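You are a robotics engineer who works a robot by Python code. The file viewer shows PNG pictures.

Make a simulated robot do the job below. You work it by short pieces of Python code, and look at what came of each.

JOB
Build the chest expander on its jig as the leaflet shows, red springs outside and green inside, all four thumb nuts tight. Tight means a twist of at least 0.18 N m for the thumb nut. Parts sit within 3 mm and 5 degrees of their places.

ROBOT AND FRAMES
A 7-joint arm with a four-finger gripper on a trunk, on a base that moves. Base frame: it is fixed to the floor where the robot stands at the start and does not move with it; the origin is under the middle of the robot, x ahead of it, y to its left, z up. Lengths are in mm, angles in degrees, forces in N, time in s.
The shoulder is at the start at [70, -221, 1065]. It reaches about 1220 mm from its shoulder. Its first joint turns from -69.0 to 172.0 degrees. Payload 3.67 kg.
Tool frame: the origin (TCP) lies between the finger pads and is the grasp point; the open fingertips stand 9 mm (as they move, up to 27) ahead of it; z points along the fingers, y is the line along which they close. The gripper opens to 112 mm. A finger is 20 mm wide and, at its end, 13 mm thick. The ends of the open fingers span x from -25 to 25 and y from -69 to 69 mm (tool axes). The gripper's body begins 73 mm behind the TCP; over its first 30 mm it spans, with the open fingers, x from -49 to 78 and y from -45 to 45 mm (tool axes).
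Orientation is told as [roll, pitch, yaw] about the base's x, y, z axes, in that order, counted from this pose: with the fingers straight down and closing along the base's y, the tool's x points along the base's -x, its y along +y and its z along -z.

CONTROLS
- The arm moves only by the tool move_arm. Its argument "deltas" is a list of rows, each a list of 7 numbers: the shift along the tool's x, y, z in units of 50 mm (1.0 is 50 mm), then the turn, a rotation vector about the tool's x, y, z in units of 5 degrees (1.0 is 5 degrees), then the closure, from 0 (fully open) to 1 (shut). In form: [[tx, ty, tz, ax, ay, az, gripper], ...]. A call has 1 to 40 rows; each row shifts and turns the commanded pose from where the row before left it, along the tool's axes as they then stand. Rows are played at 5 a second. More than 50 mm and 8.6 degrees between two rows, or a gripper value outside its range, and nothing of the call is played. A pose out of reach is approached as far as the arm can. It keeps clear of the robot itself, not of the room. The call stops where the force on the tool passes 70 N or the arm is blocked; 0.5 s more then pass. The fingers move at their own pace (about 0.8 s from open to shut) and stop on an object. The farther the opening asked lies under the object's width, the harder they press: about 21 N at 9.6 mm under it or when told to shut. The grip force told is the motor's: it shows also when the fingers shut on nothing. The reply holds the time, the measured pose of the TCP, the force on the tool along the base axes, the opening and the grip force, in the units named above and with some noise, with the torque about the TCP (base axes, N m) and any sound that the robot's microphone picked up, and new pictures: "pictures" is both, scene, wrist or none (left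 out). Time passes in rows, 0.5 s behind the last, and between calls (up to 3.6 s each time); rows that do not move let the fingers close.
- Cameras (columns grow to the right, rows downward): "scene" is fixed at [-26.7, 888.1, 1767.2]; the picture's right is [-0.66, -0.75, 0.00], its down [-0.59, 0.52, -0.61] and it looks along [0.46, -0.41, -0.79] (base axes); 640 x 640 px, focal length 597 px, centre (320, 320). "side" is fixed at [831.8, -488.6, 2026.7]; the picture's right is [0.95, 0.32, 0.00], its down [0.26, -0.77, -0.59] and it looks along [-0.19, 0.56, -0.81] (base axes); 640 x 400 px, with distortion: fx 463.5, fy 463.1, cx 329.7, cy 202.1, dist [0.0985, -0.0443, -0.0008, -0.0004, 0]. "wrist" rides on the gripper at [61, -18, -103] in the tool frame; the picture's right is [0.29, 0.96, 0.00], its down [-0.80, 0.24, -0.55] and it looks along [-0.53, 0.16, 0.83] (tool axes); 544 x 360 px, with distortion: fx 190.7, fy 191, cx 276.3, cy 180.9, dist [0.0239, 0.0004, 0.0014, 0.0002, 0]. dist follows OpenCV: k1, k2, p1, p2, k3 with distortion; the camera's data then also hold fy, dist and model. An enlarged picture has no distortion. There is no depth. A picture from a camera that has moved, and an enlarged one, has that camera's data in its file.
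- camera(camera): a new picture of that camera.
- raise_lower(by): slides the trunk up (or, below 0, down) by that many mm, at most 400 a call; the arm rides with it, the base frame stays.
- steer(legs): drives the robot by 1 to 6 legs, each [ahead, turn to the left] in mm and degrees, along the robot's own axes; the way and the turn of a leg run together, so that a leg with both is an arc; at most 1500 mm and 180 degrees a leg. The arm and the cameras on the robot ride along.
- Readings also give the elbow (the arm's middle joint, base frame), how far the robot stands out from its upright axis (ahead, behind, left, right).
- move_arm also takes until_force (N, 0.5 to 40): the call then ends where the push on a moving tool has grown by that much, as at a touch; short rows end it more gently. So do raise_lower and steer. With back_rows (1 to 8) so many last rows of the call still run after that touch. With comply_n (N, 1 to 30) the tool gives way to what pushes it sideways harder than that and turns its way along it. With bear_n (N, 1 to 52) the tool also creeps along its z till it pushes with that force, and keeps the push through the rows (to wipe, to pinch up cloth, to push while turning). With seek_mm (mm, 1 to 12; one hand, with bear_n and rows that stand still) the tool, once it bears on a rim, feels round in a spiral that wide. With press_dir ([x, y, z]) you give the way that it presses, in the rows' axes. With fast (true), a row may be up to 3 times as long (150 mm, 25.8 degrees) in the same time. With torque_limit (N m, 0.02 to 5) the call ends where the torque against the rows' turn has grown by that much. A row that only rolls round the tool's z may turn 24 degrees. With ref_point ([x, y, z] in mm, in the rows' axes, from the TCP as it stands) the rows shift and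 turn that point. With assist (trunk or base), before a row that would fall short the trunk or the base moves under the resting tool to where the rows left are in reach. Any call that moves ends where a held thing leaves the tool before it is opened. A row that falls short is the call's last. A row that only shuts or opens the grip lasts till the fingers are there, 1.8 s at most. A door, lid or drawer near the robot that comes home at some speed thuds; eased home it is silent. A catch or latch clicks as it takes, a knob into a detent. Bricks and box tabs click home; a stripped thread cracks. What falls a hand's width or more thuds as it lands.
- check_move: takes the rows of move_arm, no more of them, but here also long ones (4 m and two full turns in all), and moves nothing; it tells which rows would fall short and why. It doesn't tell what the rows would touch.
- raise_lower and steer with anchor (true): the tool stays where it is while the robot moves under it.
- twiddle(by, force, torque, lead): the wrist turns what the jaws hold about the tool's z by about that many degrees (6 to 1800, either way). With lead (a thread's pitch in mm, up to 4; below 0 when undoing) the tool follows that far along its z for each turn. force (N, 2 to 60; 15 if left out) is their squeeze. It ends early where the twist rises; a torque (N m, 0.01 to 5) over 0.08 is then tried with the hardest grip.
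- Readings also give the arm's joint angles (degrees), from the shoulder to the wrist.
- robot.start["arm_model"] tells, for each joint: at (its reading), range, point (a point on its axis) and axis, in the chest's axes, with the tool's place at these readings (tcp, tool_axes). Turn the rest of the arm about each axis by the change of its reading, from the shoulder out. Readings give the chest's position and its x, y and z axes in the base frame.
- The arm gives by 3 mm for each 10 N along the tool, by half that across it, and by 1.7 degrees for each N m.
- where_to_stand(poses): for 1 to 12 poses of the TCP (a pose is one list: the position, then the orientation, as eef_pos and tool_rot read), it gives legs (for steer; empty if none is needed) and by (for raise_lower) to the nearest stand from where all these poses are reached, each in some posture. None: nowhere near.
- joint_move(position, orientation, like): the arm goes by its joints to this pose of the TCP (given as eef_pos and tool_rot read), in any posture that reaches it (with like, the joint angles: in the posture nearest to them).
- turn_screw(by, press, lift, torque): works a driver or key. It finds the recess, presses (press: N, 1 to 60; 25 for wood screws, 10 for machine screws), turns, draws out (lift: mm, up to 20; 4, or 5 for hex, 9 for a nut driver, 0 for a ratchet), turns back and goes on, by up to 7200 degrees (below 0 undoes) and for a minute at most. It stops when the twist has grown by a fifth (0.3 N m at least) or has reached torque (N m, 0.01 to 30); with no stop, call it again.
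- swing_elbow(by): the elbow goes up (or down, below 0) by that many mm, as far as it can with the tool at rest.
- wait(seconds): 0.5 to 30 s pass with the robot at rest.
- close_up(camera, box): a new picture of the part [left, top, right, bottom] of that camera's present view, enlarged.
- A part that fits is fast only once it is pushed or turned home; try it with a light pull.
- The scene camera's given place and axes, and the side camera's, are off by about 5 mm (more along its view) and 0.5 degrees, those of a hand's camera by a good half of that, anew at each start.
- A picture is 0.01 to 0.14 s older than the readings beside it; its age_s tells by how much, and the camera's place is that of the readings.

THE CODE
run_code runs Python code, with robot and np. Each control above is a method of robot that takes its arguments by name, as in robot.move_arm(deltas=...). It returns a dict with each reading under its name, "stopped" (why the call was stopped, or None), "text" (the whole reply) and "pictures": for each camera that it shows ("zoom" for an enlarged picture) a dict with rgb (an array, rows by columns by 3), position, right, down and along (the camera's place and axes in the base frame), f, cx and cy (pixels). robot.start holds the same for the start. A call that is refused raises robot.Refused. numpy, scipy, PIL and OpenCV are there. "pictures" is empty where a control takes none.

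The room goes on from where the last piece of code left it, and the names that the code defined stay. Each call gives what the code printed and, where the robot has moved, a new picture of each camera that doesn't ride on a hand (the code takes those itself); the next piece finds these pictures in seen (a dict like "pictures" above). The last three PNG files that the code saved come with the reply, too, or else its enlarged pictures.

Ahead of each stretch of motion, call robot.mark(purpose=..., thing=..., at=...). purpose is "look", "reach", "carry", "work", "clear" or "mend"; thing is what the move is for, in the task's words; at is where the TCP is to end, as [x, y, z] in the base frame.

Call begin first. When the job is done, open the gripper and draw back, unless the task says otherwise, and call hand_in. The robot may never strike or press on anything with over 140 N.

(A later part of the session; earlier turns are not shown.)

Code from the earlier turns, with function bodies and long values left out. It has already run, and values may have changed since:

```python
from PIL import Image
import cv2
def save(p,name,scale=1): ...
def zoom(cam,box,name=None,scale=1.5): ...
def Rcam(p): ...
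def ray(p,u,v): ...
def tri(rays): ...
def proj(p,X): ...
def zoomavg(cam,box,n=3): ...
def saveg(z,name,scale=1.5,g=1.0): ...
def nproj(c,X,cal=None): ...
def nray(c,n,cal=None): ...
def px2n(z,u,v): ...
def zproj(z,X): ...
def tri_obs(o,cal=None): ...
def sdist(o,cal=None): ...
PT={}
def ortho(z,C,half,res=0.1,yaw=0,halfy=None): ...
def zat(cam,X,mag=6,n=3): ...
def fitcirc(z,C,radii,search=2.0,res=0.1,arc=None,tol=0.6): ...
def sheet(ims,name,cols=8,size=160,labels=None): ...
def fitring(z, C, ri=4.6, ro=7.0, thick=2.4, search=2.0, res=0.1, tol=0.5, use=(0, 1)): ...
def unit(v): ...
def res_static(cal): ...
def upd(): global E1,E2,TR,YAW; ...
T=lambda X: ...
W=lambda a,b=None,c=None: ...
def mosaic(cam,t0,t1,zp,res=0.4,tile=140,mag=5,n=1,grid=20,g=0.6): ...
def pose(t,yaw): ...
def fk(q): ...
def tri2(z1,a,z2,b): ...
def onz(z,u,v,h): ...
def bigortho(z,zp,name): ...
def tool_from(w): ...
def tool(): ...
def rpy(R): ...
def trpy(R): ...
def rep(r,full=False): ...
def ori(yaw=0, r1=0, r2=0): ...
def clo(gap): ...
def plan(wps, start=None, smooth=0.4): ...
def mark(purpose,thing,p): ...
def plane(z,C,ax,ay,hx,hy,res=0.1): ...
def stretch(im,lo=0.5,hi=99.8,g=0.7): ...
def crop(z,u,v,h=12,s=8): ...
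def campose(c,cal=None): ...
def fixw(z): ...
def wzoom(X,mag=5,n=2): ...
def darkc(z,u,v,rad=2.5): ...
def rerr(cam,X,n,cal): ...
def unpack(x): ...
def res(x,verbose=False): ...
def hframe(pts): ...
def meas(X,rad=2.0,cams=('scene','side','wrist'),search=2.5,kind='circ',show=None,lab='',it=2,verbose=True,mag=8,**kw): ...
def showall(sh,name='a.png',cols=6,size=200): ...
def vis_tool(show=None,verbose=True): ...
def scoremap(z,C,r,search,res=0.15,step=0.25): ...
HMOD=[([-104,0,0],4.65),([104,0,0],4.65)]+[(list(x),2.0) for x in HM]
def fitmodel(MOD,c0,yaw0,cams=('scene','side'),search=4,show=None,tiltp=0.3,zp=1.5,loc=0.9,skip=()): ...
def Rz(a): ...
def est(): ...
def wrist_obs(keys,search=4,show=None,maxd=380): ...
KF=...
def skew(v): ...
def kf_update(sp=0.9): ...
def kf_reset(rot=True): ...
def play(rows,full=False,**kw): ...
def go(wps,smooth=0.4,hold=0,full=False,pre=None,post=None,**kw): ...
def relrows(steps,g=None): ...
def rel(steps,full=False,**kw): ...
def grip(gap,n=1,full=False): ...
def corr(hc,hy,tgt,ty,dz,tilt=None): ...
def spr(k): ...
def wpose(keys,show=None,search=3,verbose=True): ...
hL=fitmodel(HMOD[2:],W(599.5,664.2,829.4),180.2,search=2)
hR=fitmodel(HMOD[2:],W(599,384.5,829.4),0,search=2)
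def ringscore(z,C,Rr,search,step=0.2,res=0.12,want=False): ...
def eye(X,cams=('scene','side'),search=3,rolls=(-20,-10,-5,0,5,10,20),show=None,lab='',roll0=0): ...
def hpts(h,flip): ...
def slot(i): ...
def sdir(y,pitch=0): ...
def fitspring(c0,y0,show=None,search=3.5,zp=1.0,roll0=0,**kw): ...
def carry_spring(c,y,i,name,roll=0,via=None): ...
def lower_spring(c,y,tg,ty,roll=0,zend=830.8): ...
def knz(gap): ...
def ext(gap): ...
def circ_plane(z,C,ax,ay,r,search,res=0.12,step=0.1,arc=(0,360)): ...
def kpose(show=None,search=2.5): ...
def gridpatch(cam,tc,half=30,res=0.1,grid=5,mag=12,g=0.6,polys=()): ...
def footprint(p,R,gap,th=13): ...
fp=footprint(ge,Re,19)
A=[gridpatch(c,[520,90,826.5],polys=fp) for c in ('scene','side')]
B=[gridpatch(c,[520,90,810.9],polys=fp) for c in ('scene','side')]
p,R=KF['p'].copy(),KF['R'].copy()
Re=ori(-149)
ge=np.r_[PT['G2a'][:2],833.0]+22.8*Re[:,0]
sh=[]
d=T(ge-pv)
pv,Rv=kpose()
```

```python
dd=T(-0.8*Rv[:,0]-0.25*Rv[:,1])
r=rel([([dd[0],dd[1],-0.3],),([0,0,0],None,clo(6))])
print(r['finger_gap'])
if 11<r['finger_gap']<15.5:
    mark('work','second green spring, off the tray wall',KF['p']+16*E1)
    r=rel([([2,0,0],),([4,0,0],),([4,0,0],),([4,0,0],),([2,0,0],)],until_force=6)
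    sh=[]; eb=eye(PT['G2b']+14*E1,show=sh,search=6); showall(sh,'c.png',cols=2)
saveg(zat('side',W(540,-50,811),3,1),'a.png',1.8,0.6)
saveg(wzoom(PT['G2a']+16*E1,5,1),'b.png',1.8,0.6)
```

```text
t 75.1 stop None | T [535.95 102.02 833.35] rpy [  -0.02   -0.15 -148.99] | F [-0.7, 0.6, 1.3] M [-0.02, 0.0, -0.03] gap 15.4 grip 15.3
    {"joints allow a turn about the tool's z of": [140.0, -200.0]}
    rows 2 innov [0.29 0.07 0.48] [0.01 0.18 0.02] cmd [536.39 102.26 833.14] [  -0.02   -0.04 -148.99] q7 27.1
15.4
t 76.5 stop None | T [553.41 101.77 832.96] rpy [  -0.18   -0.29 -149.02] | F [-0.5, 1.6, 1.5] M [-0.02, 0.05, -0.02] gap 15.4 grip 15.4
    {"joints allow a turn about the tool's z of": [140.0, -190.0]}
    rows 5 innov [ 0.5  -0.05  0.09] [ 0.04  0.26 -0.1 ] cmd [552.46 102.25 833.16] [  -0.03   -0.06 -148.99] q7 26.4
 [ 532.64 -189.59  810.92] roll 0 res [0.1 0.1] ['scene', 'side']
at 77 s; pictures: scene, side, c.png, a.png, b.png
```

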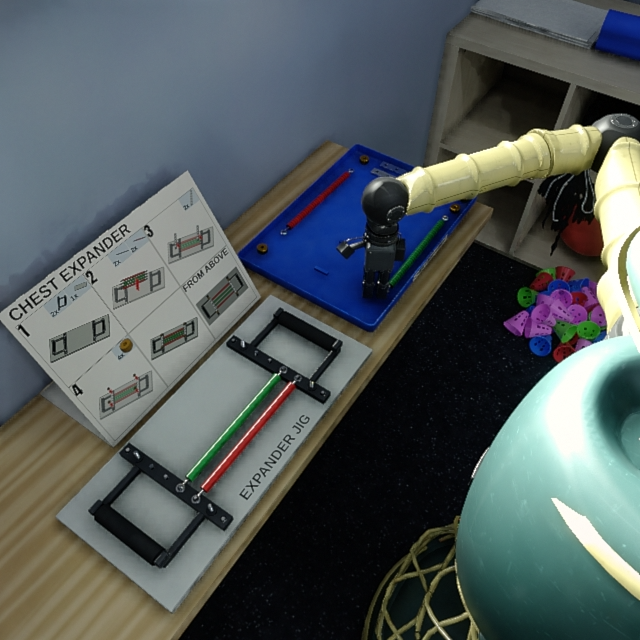

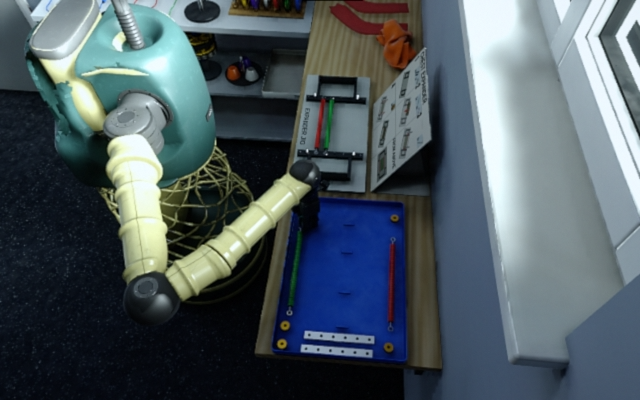

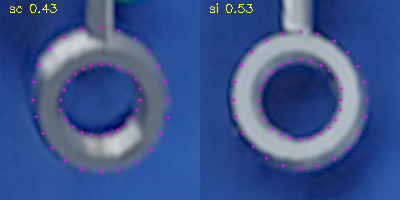

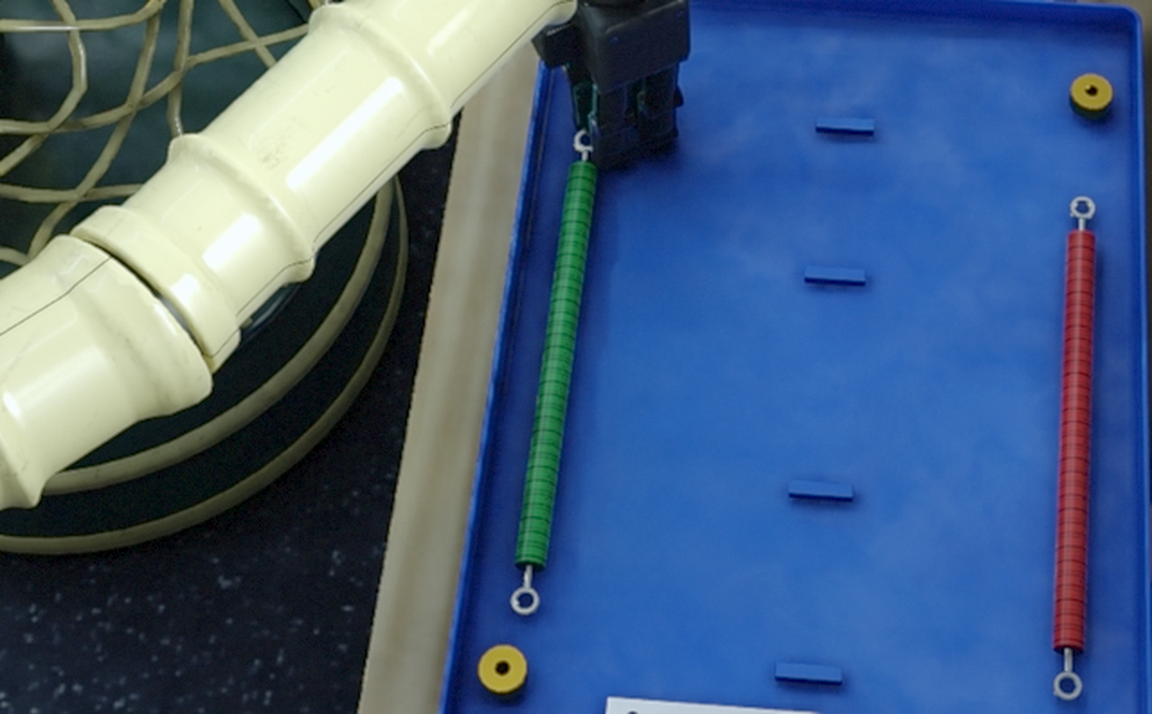

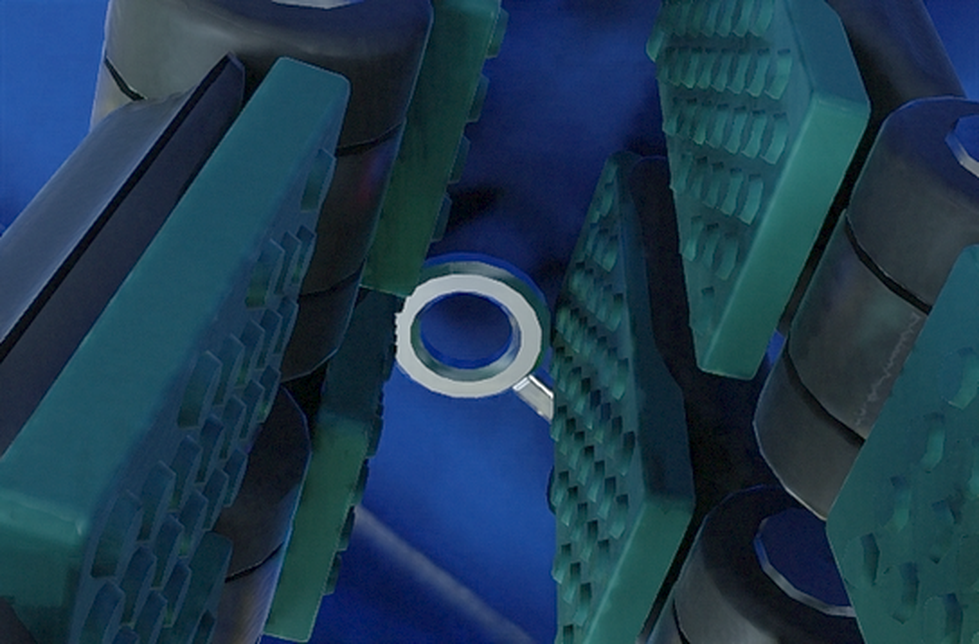

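```python
p,R=KF['p'].copy(),KF['R'].copy()
c=W(533,-49.6,810.9); y=89.9
g=np.r_[c[:2],832.5]
mark('reach','second green spring',g)
r=grip(23)
r=go([(p+[0,0,26],R,70,None),(g+[0,0,30],ori(y-180),160,None),(g+[0,0,17],ori(y-180),50,None)])
sh=[]; c,y,pt,ro=fitspring(c,y,show=sh,zp=0.2); pv,Rv=kpose(sh); showall(sh,cols=5); print(T(pv-c))
```

```text
t 77.1 stop None | T [551.06 102.36 832.09] rpy [  -0.23   -0.24 -149.15] | F [-1.0, 0.2, 0.5] M [-0.01, -0.03, 0.01] gap 22.5 grip 0.0
    {'mean force': [-0.16, 0.32, 0.16], "joints allow a turn about the tool's z of": [140.0, -190.0]}
    rows 1 innov [-0.21 -0.5  -0.26] [ 0.07  0.24 -0.16] cmd [552.41 102.18 833.12] [  -0.04   -0.07 -149.  ] q7 26.3
t 80.2 stop None | T [531.67 -50.32 849.69] rpy [  0.36   0.02 -90.24] | F [0.0, 1.8, 0.3] M [0.01, 0.0, 0.05] gap 22.5 grip 0.0
    {"joints allow a turn about the tool's z of": [220.0, -120.0]}
    rows 13 innov [-1.14 -0.93  0.6 ] [-0.04 -0.28 -0.1 ] cmd [532.78 -49.73 849.6 ] [  0.02  -0.01 -90.11] q7 -51.7
a [531.49  90.45 810.9 ] roll 0 res [0] ['scene']
b [ 532.64 -189.77  810.85] roll 0 res [0.12 0.12] ['scene', 'side']
spring at [532.06 -49.66 810.88] yaw 90.23 pitch 0.01 res [ 0.   -0.01 -0.11 -0.03 -0.12  0.01]
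seen pose [532.36 -49.77 849.67] [  0.28  -0.04 -90.2 ] vs cmd [-0.42 -0.04  0.06] ['sc', 'sc', 'si', 'si'] [-0.4 -0.1  0.2  0.1  0.7  0.  -0.2 -0. ]
[ 0.29 -0.11 38.78]
at 80 s; pictures: scene, side, a.png
```

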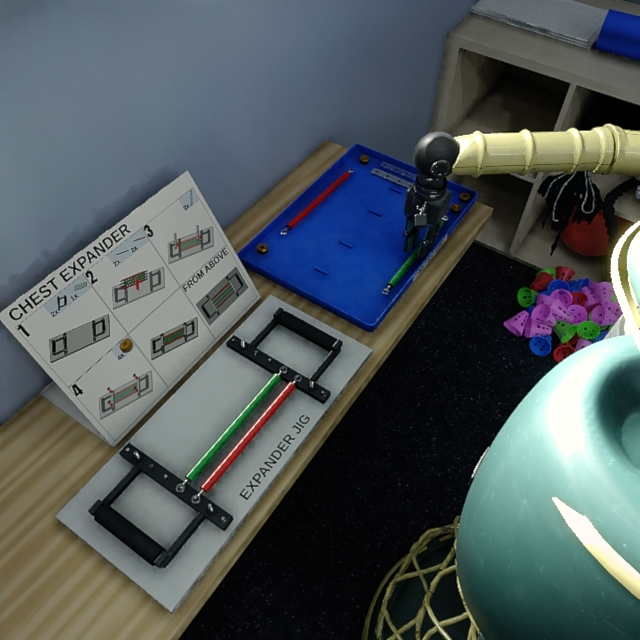

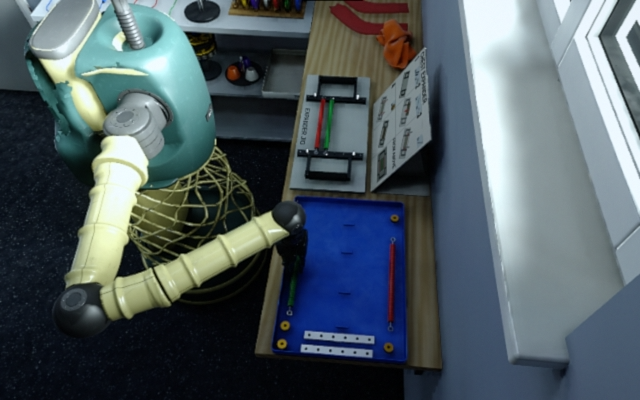

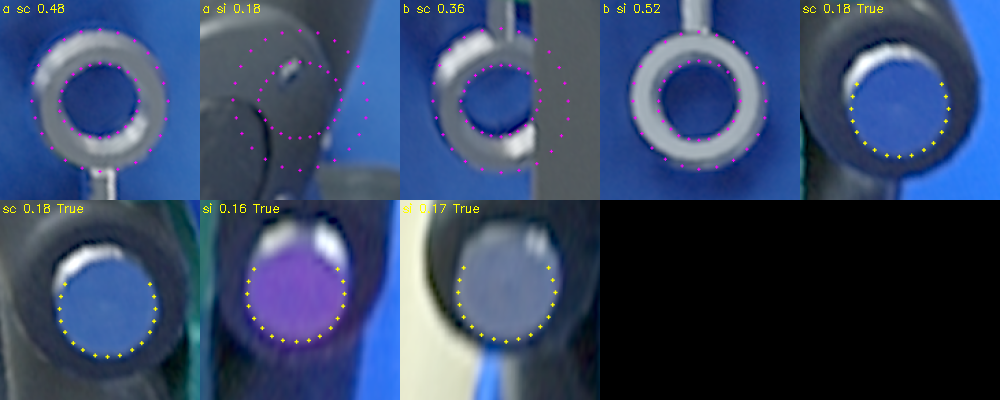

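```python
def pick_spring(c,y,pv,Rv):
    d=T(np.r_[c[:2],832.3]-pv); dy=y-180-trpy(Rv)[2]
    r=rel([([d[0],d[1],d[2]*0.5],[0,0,dy]),([0,0,d[2]*0.35],),([0,0,d[2]*0.15],),([0,0,0],),([0,0,0],None,1.0)])
    assert 14.5<r['finger_gap']<17
    return fitspring(c,y,zp=0.2,search=2)
c,y,pt,ro=pick_spring(c,y,pv,Rv)
hoff=KF['p'][2]-c[2]
tg,ty=carry_spring(c,y,3,'second green spring')
sh=[]; c,y,pt,ro=fitspring(np.r_[tg[:2],KF['p'][2]-hoff-0.4],ty,show=sh,zp=0.4); showall(sh,cols=4,size=220); print('off',T(c-tg),y-ty)
```

```text
t 81.5 stop None | T [533.26 -48.54 831.3 ] rpy [  0.31   0.09 -89.7 ] | F [1.1, -0.4, -0.3] M [0.02, -0.01, 0.03] gap 15.6 grip 21.4
    {'mean force': [0.28, -0.37, -0.22], "joints allow a turn about the tool's z of": [220.0, -120.0]}
    rows 5 innov [ 0.17  0.8  -0.74] [ 0.   -0.24 -0.04] cmd [532.51 -49.5  832.1 ] [  0.04  -0.   -89.69] q7 -52.1
a [531.75  90.49 810.88] roll 0 res [0] ['scene']
b [ 533.18 -189.66  810.88] roll 0 res [0] ['side']
spring at [532.45 -49.55 810.9 ] yaw 90.3 pitch 0.02 res [-0.    0.01 -0.    0.01]
t 86.0 stop None | T [615.69 522.65 865.4 ] rpy [  0.08  -0.25 -90.2 ] | F [0.0, 0.5, -0.8] M [0.0, 0.01, -0.01] gap 15.6 grip 21.0
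    {"joints allow a turn about the tool's z of": [170.0, -170.0]}
    rows 21 innov [ 0.1  -0.92 -0.66] [-0.28 -0.05 -0.11] cmd [615.32 524.33 866.02] [  0.04  -0.02 -90.13] q7 -1.7
a [615.62 663.91 844.41] roll -5 res [0] ['scene']
b [615.22 383.16 844.41] roll 0 res [0] ['scene']
spring at [615.38 523.66 844.49] yaw 89.8 pitch -0.25 res [ 0.02 -0.03 -0.02  0.04]
off [ 0.19 -0.75 -0.56] -0.06522782243841618
at 86 s; pictures: scene, side, a.png
```

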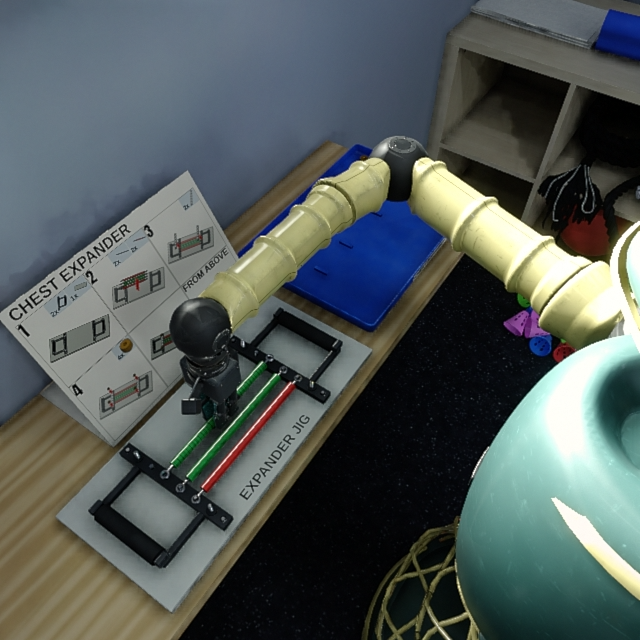

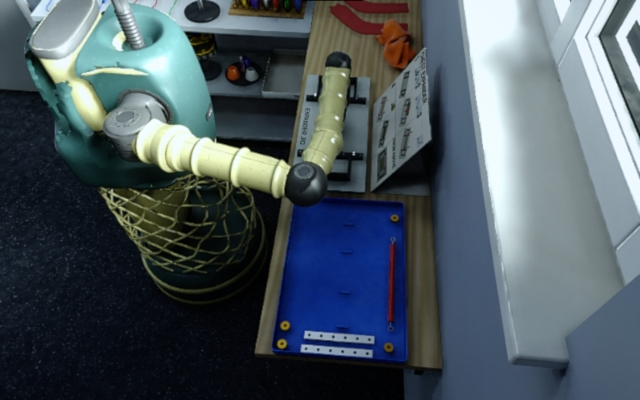

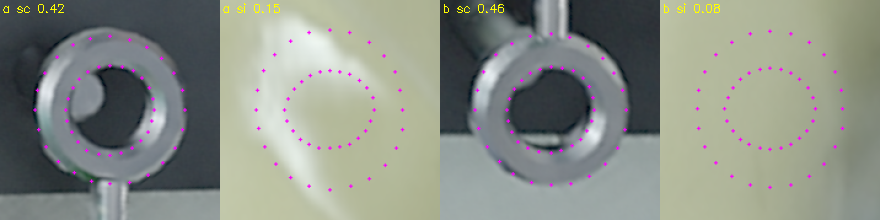

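```python
o=lower_spring(c,y,tg,ty,zend=831.0)
```

```text
t 87.3 stop None | T [614.88 525.28 852.74] rpy [  0.1   -0.01 -90.18] | F [0.2, 0.8, -1.2] M [0.01, -0.01, 0.0] gap 14.9 grip 21.1
    {"joints allow a turn about the tool's z of": [170.0, -170.0]}
    rows 5 innov [-0.21 -0.27  0.44] [ 0.02 -0.06 -0.1 ] cmd [615.12 525.04 852.63] [  0.04  -0.02 -90.07] q7 -1.6
a [615.32 665.26 831.  ] roll 0 res [0] ['scene']
b [614.32 384.71 831.  ] roll 0 res [0] ['scene']
spring at [614.68 525.14 831.3 ] yaw 89.74 pitch -0.12 res [ 0.01 -0.02 -0.01  0.02]
off [ -0.51   0.73 -13.75]
at 87 s; pictures: scene, side, a.png
```

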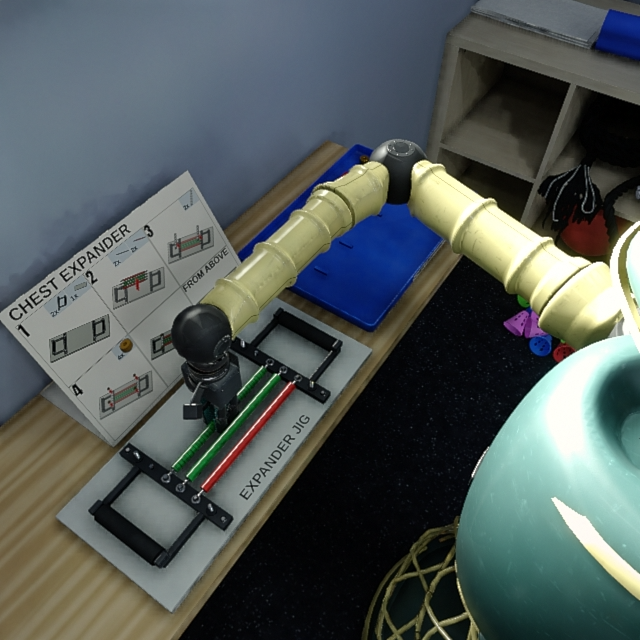

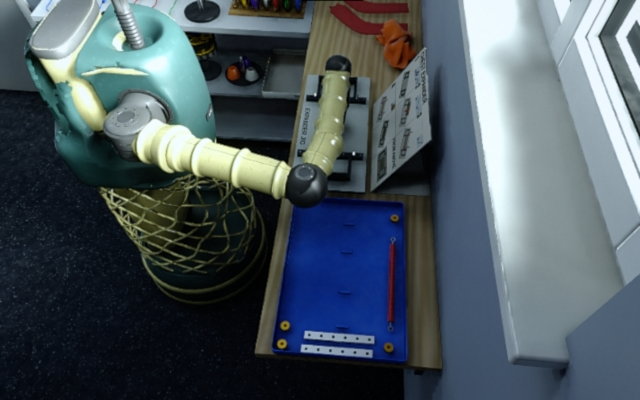

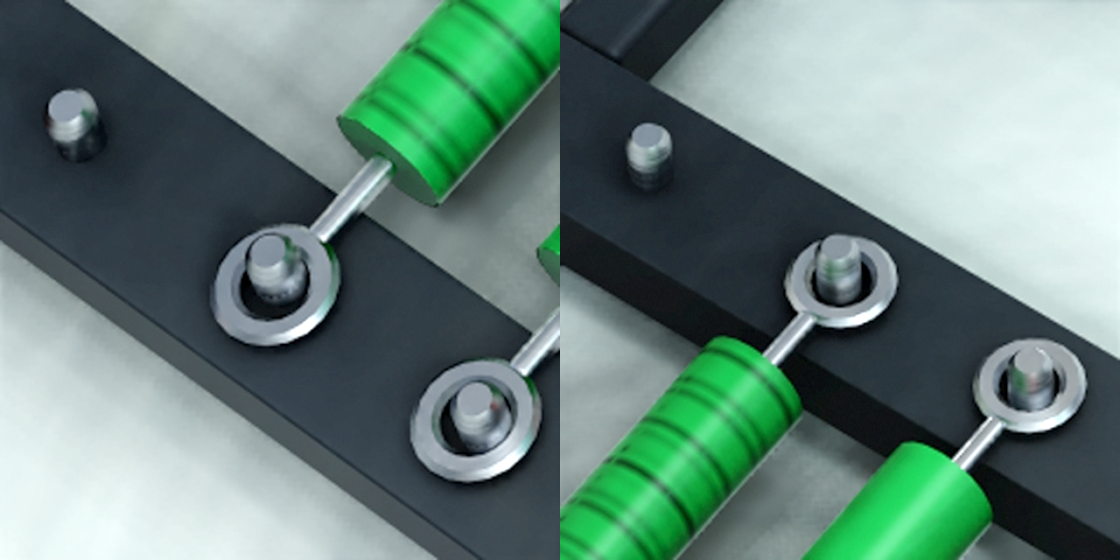

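```python
p,R=KF['p'].copy(),KF['R'].copy()
mark('clear','second green spring',p+[0,0,45])
r=grip(18.6)
c,y=spr('R1'); g=np.r_[c[:2],832.3]
mark('reach','second red spring',g)
r=go([(p+[0,0,20],R,70,None),(p+[0,0,45],R,120,None),(W(670,230,900),R,230,clo(23)),(g+[0,0,50]+20*E2-10*E1,ori(y-180),230,None),(g+[0,0,32],ori(y-180),100,None),(g+[0,0,17],ori(y-180),50,None)])
sh=[]; c,y,pt,ro=fitspring(c,y,show=sh,zp=0.2); pv,Rv=kpose(sh); showall(sh,cols=5); print(T(pv-c))
```

```text
t 88.0 stop None | T [614.98 525.15 852.66] rpy [  0.11  -0.02 -90.16] | F [-0.4, -0.9, 0.4] M [-0.03, -0.04, 0.01] gap 19.0 grip 0.1
    {'mean force': [0.11, 0.22, -0.13], "joints allow a turn about the tool's z of": [170.0, -170.0]}
    rows 1 innov [-0.1  -0.36  0.25] [-0.04 -0.06 -0.09] cmd [615.11 524.98 852.68] [  0.05  -0.02 -90.07] q7 -1.6
t 93.3 stop None | T [812.69 -72.68 848.32] rpy [  0.13  -0.16 -91.39] | F [-0.3, -0.1, -0.1] M [0.0, 0.02, -0.04] gap 22.8 grip 0.1
    {"joints allow a turn about the tool's z of": [230.0, -100.0]}
    rows 21 innov [-0.06  0.06 -0.54] [-0.14 -0.11  0.12] cmd [812.6  -72.75 849.2 ] [  0.     0.   -91.48] q7 -64.9
a [816.27  67.33 810.9 ] roll 0 res [0] ['scene']
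b [ 808.91 -212.87  810.95] roll 0 res [0.06 0.06] ['scene', 'side']
spring at [812.62 -72.82 810.88] yaw 88.48 pitch -0.03 res [ 0.01 -0.01  0.05  0.02  0.05 -0.03]
seen pose [812.11 -72.25 848.74] [  0.11  -0.13 -91.37] vs cmd [-0.49  0.51 -0.46] ['sc', 'sc', 'sc', 'sc', 'si', 'si'] [-0.2 -0.1  0.3  0.1  0.   0.   0.   0.   0.3 -0.  -0.1  0. ]
[-0.51  0.57 37.86]
at 93 s; pictures: scene, side, a.png
```

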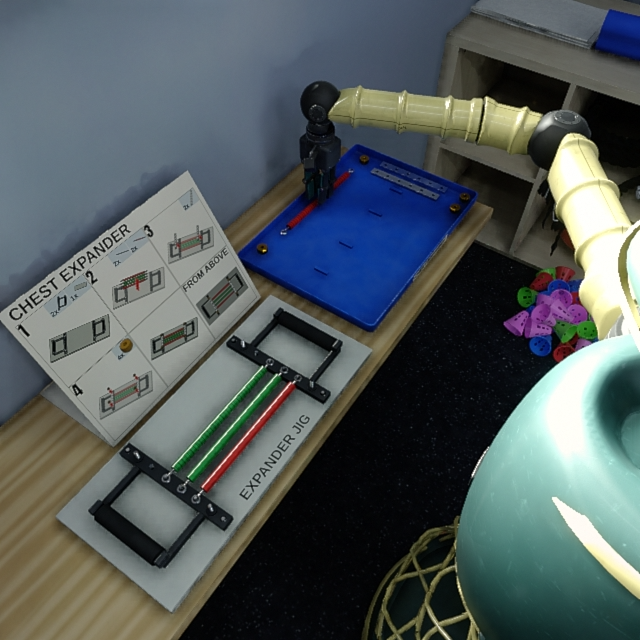

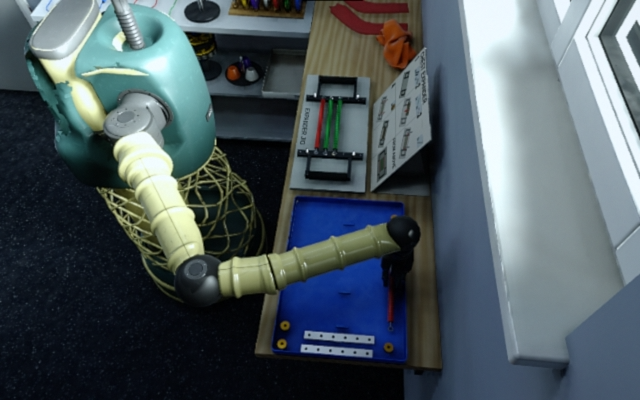

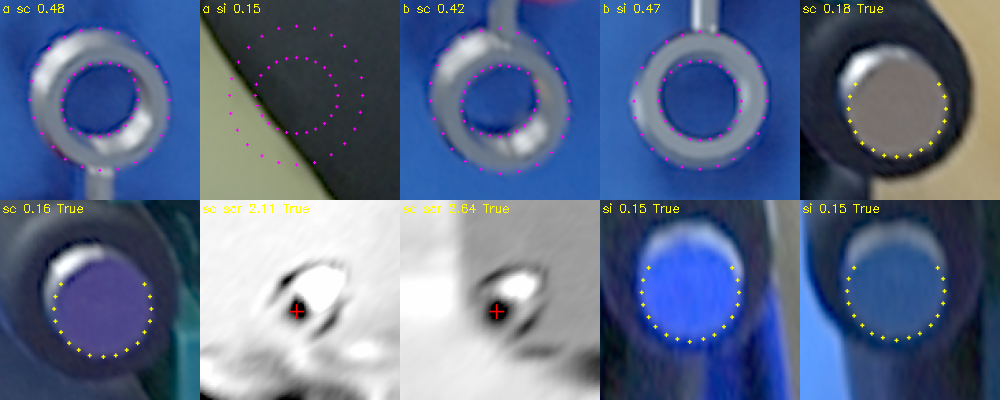

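```python
c,y,pt,ro=pick_spring(c,y,pv,Rv)
hoff=KF['p'][2]-c[2]
tg,ty=carry_spring(c,y,4,'second red spring',via=(715,70))
sh=[]; c,y,pt,ro=fitspring(np.r_[tg[:2],KF['p'][2]-hoff-0.4],ty,show=sh,zp=0.4); showall(sh,cols=4,size=220); print('off',T(c-tg),y-ty)
```

```text
t 94.5 stop None | T [813.6  -72.84 832.01] rpy [  0.04  -0.18 -91.31] | F [0.2, -1.4, 0.7] M [0.02, 0.01, 0.0] gap 15.8 grip 21.5
    {'mean force': [0.09, -0.3, 0.26], "joints allow a turn about the tool's z of": [230.0, -100.0]}
    rows 5 innov [ 0.56  0.4  -0.5 ] [-0.09 -0.02  0.3 ] cmd [813.29 -73.21 832.66] [ -0.     0.   -91.61] q7 -65.0
a [816.59  67.23 810.88] roll 0 res [0] ['scene']
b [ 809.3  -212.83  810.97] roll 0 res [0.05 0.05] ['scene', 'side']
spring at [812.94 -72.79 810.92] yaw 88.51 pitch -0.01 res [-0.01  0.01  0.05  0.02  0.05  0.  ]
t 99.2 stop None | T [646.2  523.76 865.55] rpy [ -0.2    0.08 -90.26] | F [0.0, 1.0, -1.6] M [0.01, 0.03, 0.0] gap 15.8 grip 21.2
    {"joints allow a turn about the tool's z of": [180.0, -160.0]}
    rows 22 innov [-0.38  0.36 -0.61] [0.19 0.2  0.  ] cmd [647.48 524.09 866.68] [ -0.01   0.   -90.25] q7 -5.4
a [648.17 664.76 844.55] roll 0 res [0] ['scene']
b [646.12 384.91 844.54] roll -5 res [0] ['scene']
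spring at [647.17 524.76 844.49] yaw 89.66 pitch 0.15 res [-0.02  0.02  0.01 -0.03]
off [-0.02  0.3  -0.56] -0.21006919847148708
at 99 s; pictures: scene, side, a.png
```

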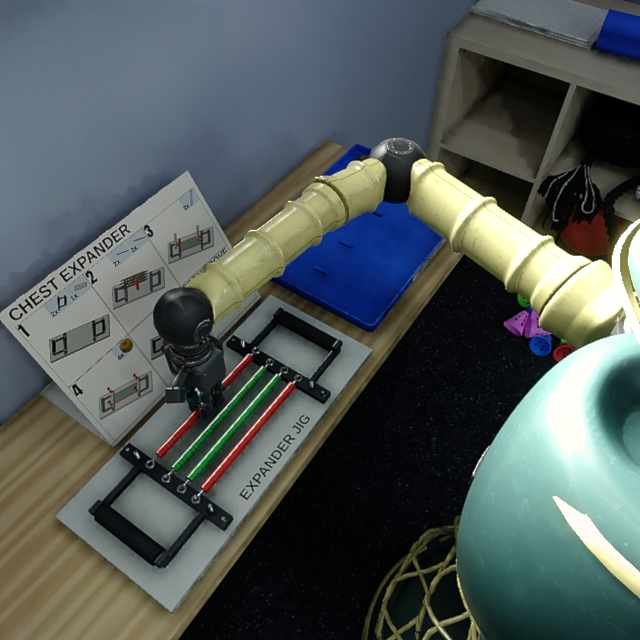

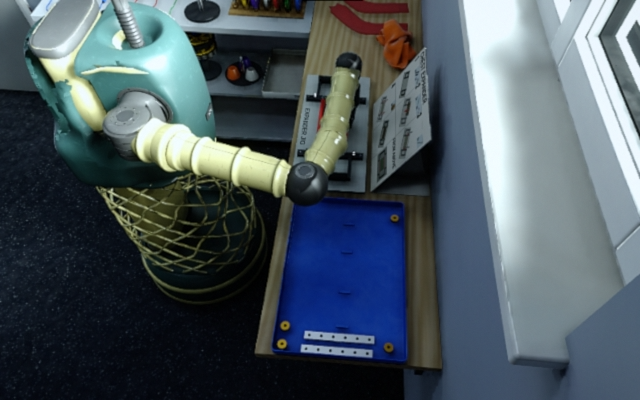

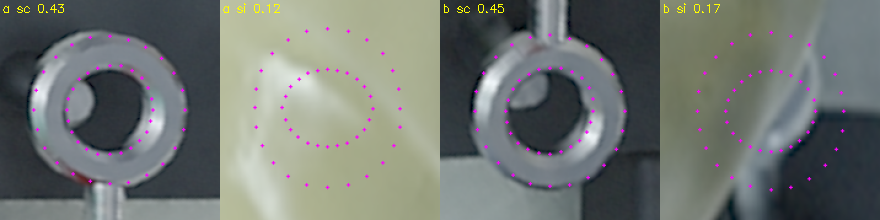

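```python
o=lower_spring(c,y,tg,ty,zend=831.0)
A=[gridpatch(cam,[745,-265,810.4],half=48,res=0.16,mag=8) for cam in ('scene','side')]; B=[gridpatch('side',[745,-265,826.5],half=48,res=0.16,mag=8),gridpatch('side',[545,-260,826.5],half=48,res=0.16,mag=8)]
Image.fromarray(np.vstack([np.hstack(A),np.hstack(B)])).save('b.png')
```

```text
t 100.5 stop None | T [647.53 524.51 853.35] rpy [ -0.14   0.09 -90.24] | F [-0.5, 0.5, -1.1] M [0.0, 0.02, 0.01] gap 15.8 grip 21.5
    {"joints allow a turn about the tool's z of": [180.0, -160.0]}
    rows 5 innov [-0.26  0.82 -0.27] [ 0.1   0.16 -0.2 ] cmd [647.49 523.92 853.16] [ -0.02   0.   -90.05] q7 -5.3
a [647.92 664.71 831.  ] roll 0 res [0] ['scene']
b [646.17 384.51 831.  ] roll 0 res [0] ['scene']
spring at [647.04 524.62 831.  ] yaw 89.64 pitch -0.0 res [ 0. -0. -0.  0.]
off [ -0.15   0.15 -14.04]
at 101 s; pictures: scene, side, a.png, b.png
```

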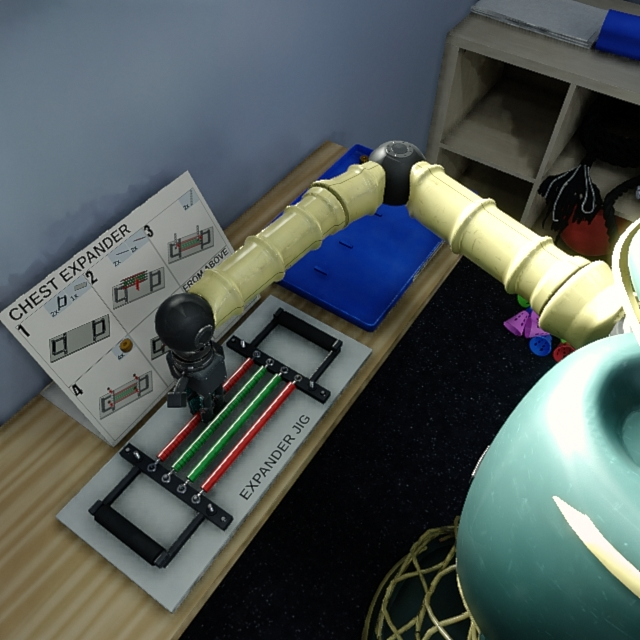

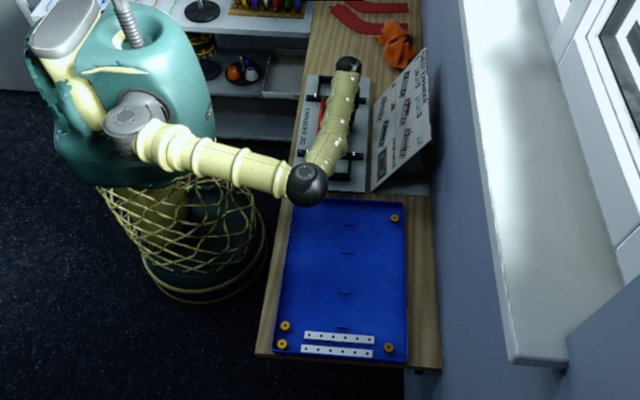

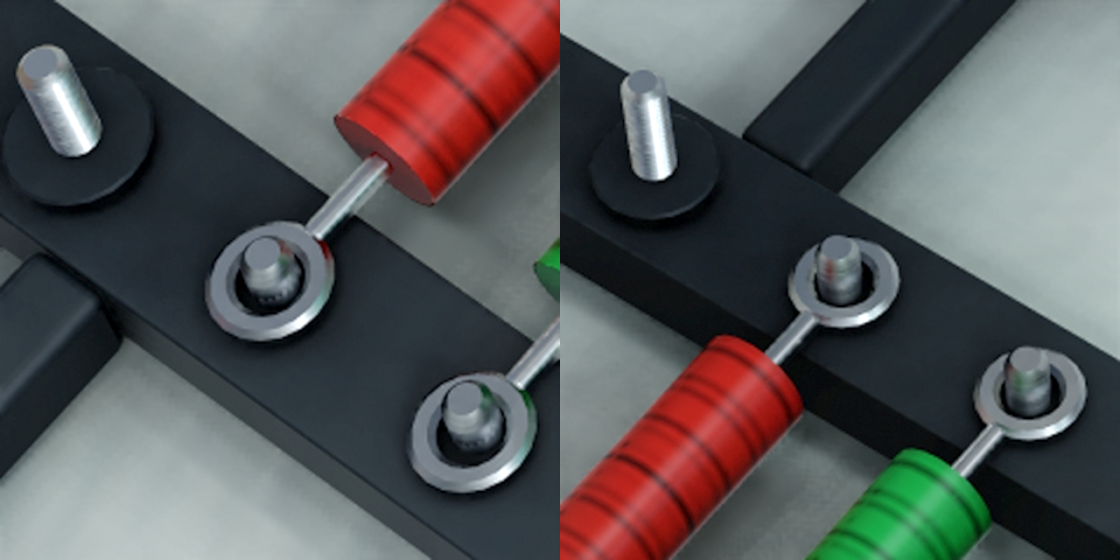

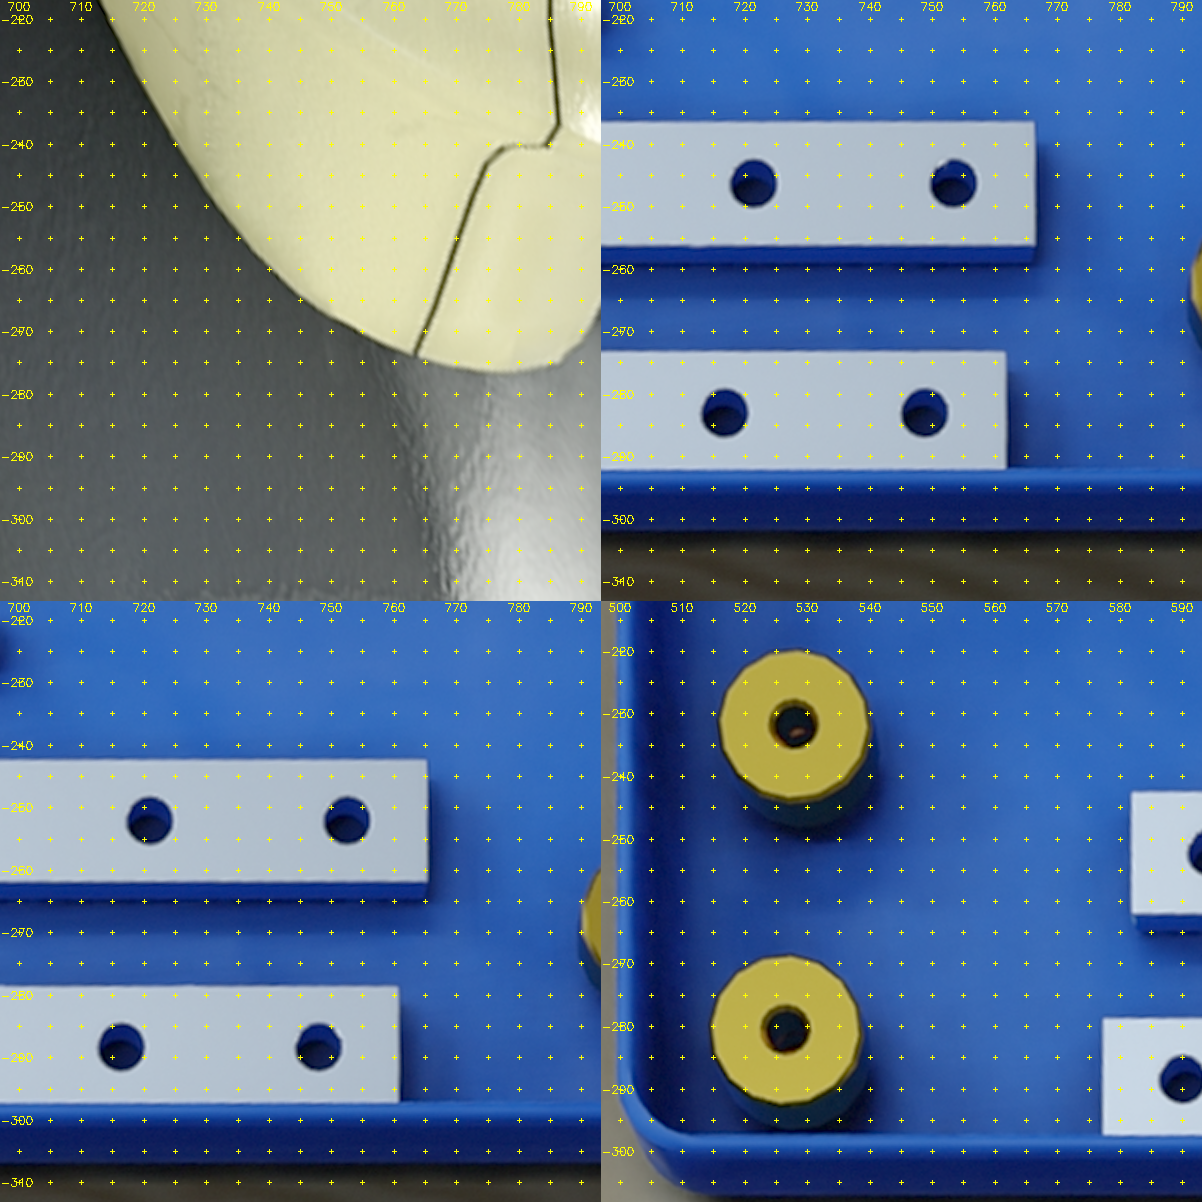

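```python
p,R=KF['p'].copy(),KF['R'].copy()
mark('clear','second red spring',p+[0,0,45])
r=grip(19.2)
SMOD=[([x,0,0],3.62) for x in (-80,-48,-16,16,48,80)]
c=(PT['S1far']+PT['S1near'])/2; y=np.degrees(np.arctan2(*T(PT['S1far']-PT['S1near'])[[1,0]]))
g=np.r_[c[:2],810.4-5.2+ext(20)]+16*E1+0.3*E2; print(T(g),y)
mark('reach','first strip',g)
r=go([(p+[0,0,20],R,70,None),(p+[0,0,45],R,120,None),(W(665,200,898),ori(-130),230,clo(24.5)),(g+[0,0,45]+25*E2,ori(y-180),230,None),(g+[0,0,26],ori(y-180),100,None),(g+[0,0,10],ori(y-180),50,None)])
sh=[]; pv,Rv=kpose(sh); showall(sh,cols=4); print(T(pv-g))
hL=fitmodel([HMOD[2],HMOD[7]]+HMOD[3:7],hL[0],hL[1],search=1.5); hR=fitmodel(HMOD[2:],hR[0],hR[1],search=1.5)
for i in (1,2,3,4): o=fitspring(np.r_[slot(i)[0][:2],831],slot(i)[1],search=2,rolls=(0,))
Image.fromarray(mosaic('scene',(460,240),(740,810),831,0.5,mag=4,grid=0,g=0.8)).save('b.png')
```

```text
t 101.9 stop None | T [648.49 524.23 852.22] rpy [ -0.12   0.13 -89.74] | F [-0.2, -0.8, 0.2] M [0.0, -0.01, -0.01] gap 19.1 grip 0.0
    {'mean force': [-0.08, -0.29, -0.38], "joints allow a turn about the tool's z of": [180.0, -160.0]}
    rows 1 innov [ 0.4   0.41 -0.8 ] [0.16 0.14 0.3 ] cmd [647.53 523.98 853.03] [ -0.03   0.   -90.04] q7 -5.9
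[ 689.35 -246.12  832.1 ] 0.08145862292271039
t 107.2 stop None | T [ 689.28 -246.53  840.62] rpy [   0.2    -0.05 -179.5 ] | F [-1.1, -0.2, -0.8] M [-0.02, 0.0, -0.02] gap 24.2 grip 0.1
    {"joints allow a turn about the tool's z of": [160.0, -180.0]}
    rows 24 innov [-0.17 -0.13 -1.34] [-0.15 -0.02  0.29] cmd [ 689.38 -246.14  841.71] [  -0.02    0.   -179.91] q7 10.7
seen pose [ 689.37 -246.37  841.38] [   0.15    0.02 -179.63] vs cmd [-0.01 -0.24 -0.33] ['sc', 'sc'] [ 0. -0. -0.  0.]
[ 0.02 -0.25  9.28]
part at [599.41 664.27 829.04] tilt [0.39 0.11] yaw 180.08 seen [6, 6] med res 0.1
part at [598.83 384.54 829.31] tilt [0.15 0.04] yaw -0.1 seen [6, 6] med res 0.08
a [551.56 664.59 831.64] roll 0 res [0.04 0.04] ['scene', 'side']
b [550.   384.21 831.76] roll 0 res [0.12 0.12] ['scene', 'side']
spring at [550.79 524.41 831.7 ] yaw 89.68 pitch -0.01 res [ 0.01 -0.09 -0.04  0.05 -0.18  0.04 -0.09 -0.01]
a [582.13 664.52 831.45] roll 0 res [0.1 0.1] ['scene', 'side']
b [581.68 384.12 831.59] roll 0 res [0.1 0.1] ['scene', 'side']
spring at [581.91 524.32 831.53] yaw 89.91 pitch -0.01 res [-0.03 -0.13 -0.09  0.07 -0.16  0.04 -0.08 -0.02]
a [615.03 665.43 831.67] roll 0 res [0.1 0.1] ['scene', 'side']
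b [614.07 385.03 831.69] roll 0 res [0.11 0.11] ['scene', 'side']
spring at [614.55 525.23 831.69] yaw 89.81 pitch 0.01 res [-0.04 -0.13 -0.09  0.07 -0.17  0.04 -0.08 -0.01]
a [646.39 665.31 831.59] roll 0 res [0.06 0.06] ['scene', 'side']
b [646.13 385.07 831.64] roll 0 res [0.12 0.12] ['scene', 'side']
spring at [646.26 525.19 831.61] yaw 89.95 pitch -0.01 res [-0.05 -0.03 -0.05  0.03 -0.13 -0.02 -0.11  0.04]
at 107 s; pictures: scene, side, a.png, b.png
```

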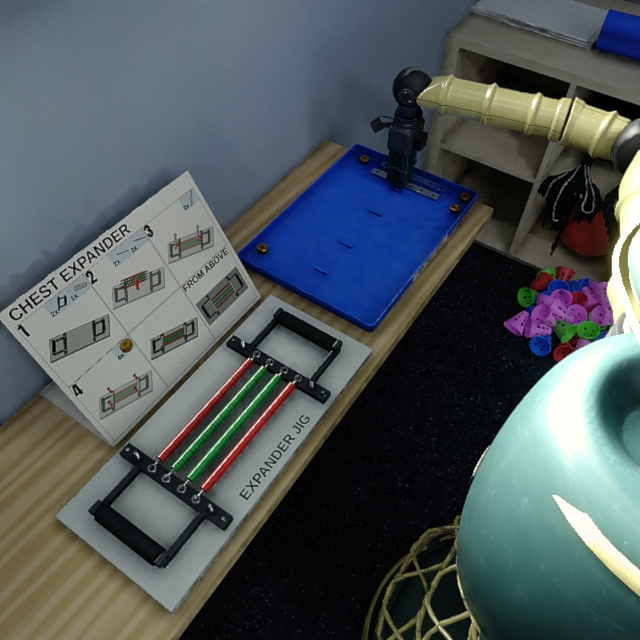

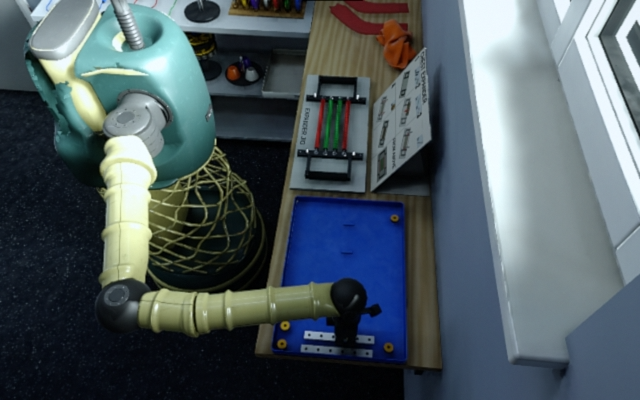

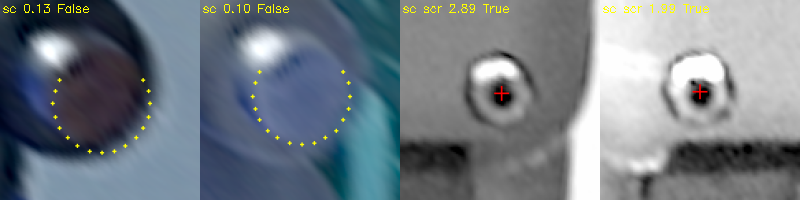

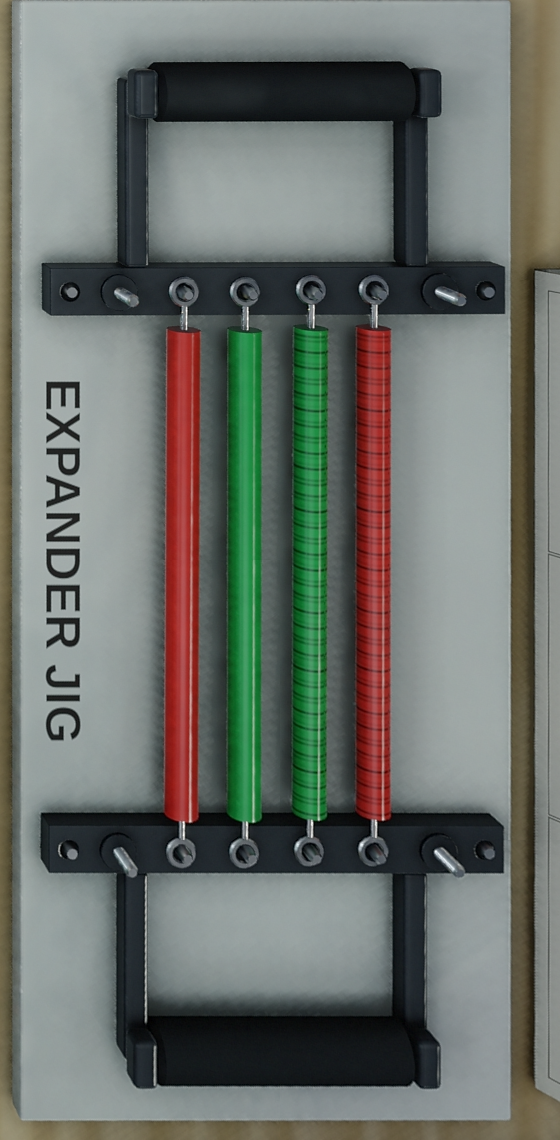

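```python
def studs(show=None):
    for k in ('PR0','PR5','PL0','PL5'): PT[k]=meas(PT[k],2.0,cams=('scene','side'),search=0.9,show=show,lab=k,mag=10)
sh=[]; studs(sh)
d=T(g-pv)
r=rel([([d[0],d[1],d[2]*0.4],[0,0,y-180-trpy(Rv)[2]]),([0,0,d[2]*0.35],),([0,0,d[2]*0.25],)],until_force=3)
if not r['stopped']:
    r=grip(0)
    c,y,t=fitmodel(SMOD,c,y,show=sh,search=1.5,zp=0.2)
showall(sh,cols=8,size=160)
```

```text
PR0 [518.77 384.66 851.69] res [0.04 0.04]
PR5 [678.84 384.53 851.8 ] res [0.03 0.03]
PL0 [519.03 663.57 851.75] res [0.4 0.4]
PL5 [679.14 664.3  851.31] res [0.66 0.66]
t 108.4 stop None | T [ 688.79 -245.44  832.66] rpy [  0.16  -0.1  179.9 ] | F [0.5, 0.2, 0.9] M [-0.03, -0.02, 0.0] gap 24.2 grip 0.1
    {"joints allow a turn about the tool's z of": [160.0, -180.0]}
    rows 3 innov [ 0.23 -0.25  0.2 ] [-0.15  0.1   0.12] cmd [ 689.45 -245.92  832.51] [ -0.01  -0.01 179.81] q7 11.1
t 109.8 stop None | T [ 688.84 -246.01  832.71] rpy [  0.02  -0.1  179.97] | F [-0.4, 0.1, 0.2] M [0.01, 0.02, -0.02] gap 19.9 grip 20.7
    {'mean force': [-0.1, -0.15, 0.17], "joints allow a turn about the tool's z of": [160.0, -180.0]}
    rows 1 innov [-0.34 -1.09  0.24] [-0.02  0.09  0.15] cmd [ 689.39 -246.08  832.57] [ -0.01  -0.01 179.81] q7 10.9
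part at [ 672.6  -246.64  811.24] tilt [-0.   -0.04] yaw -0.14 seen [3, 6] med res 0.03
at 110 s; pictures: scene, side, a.png
```

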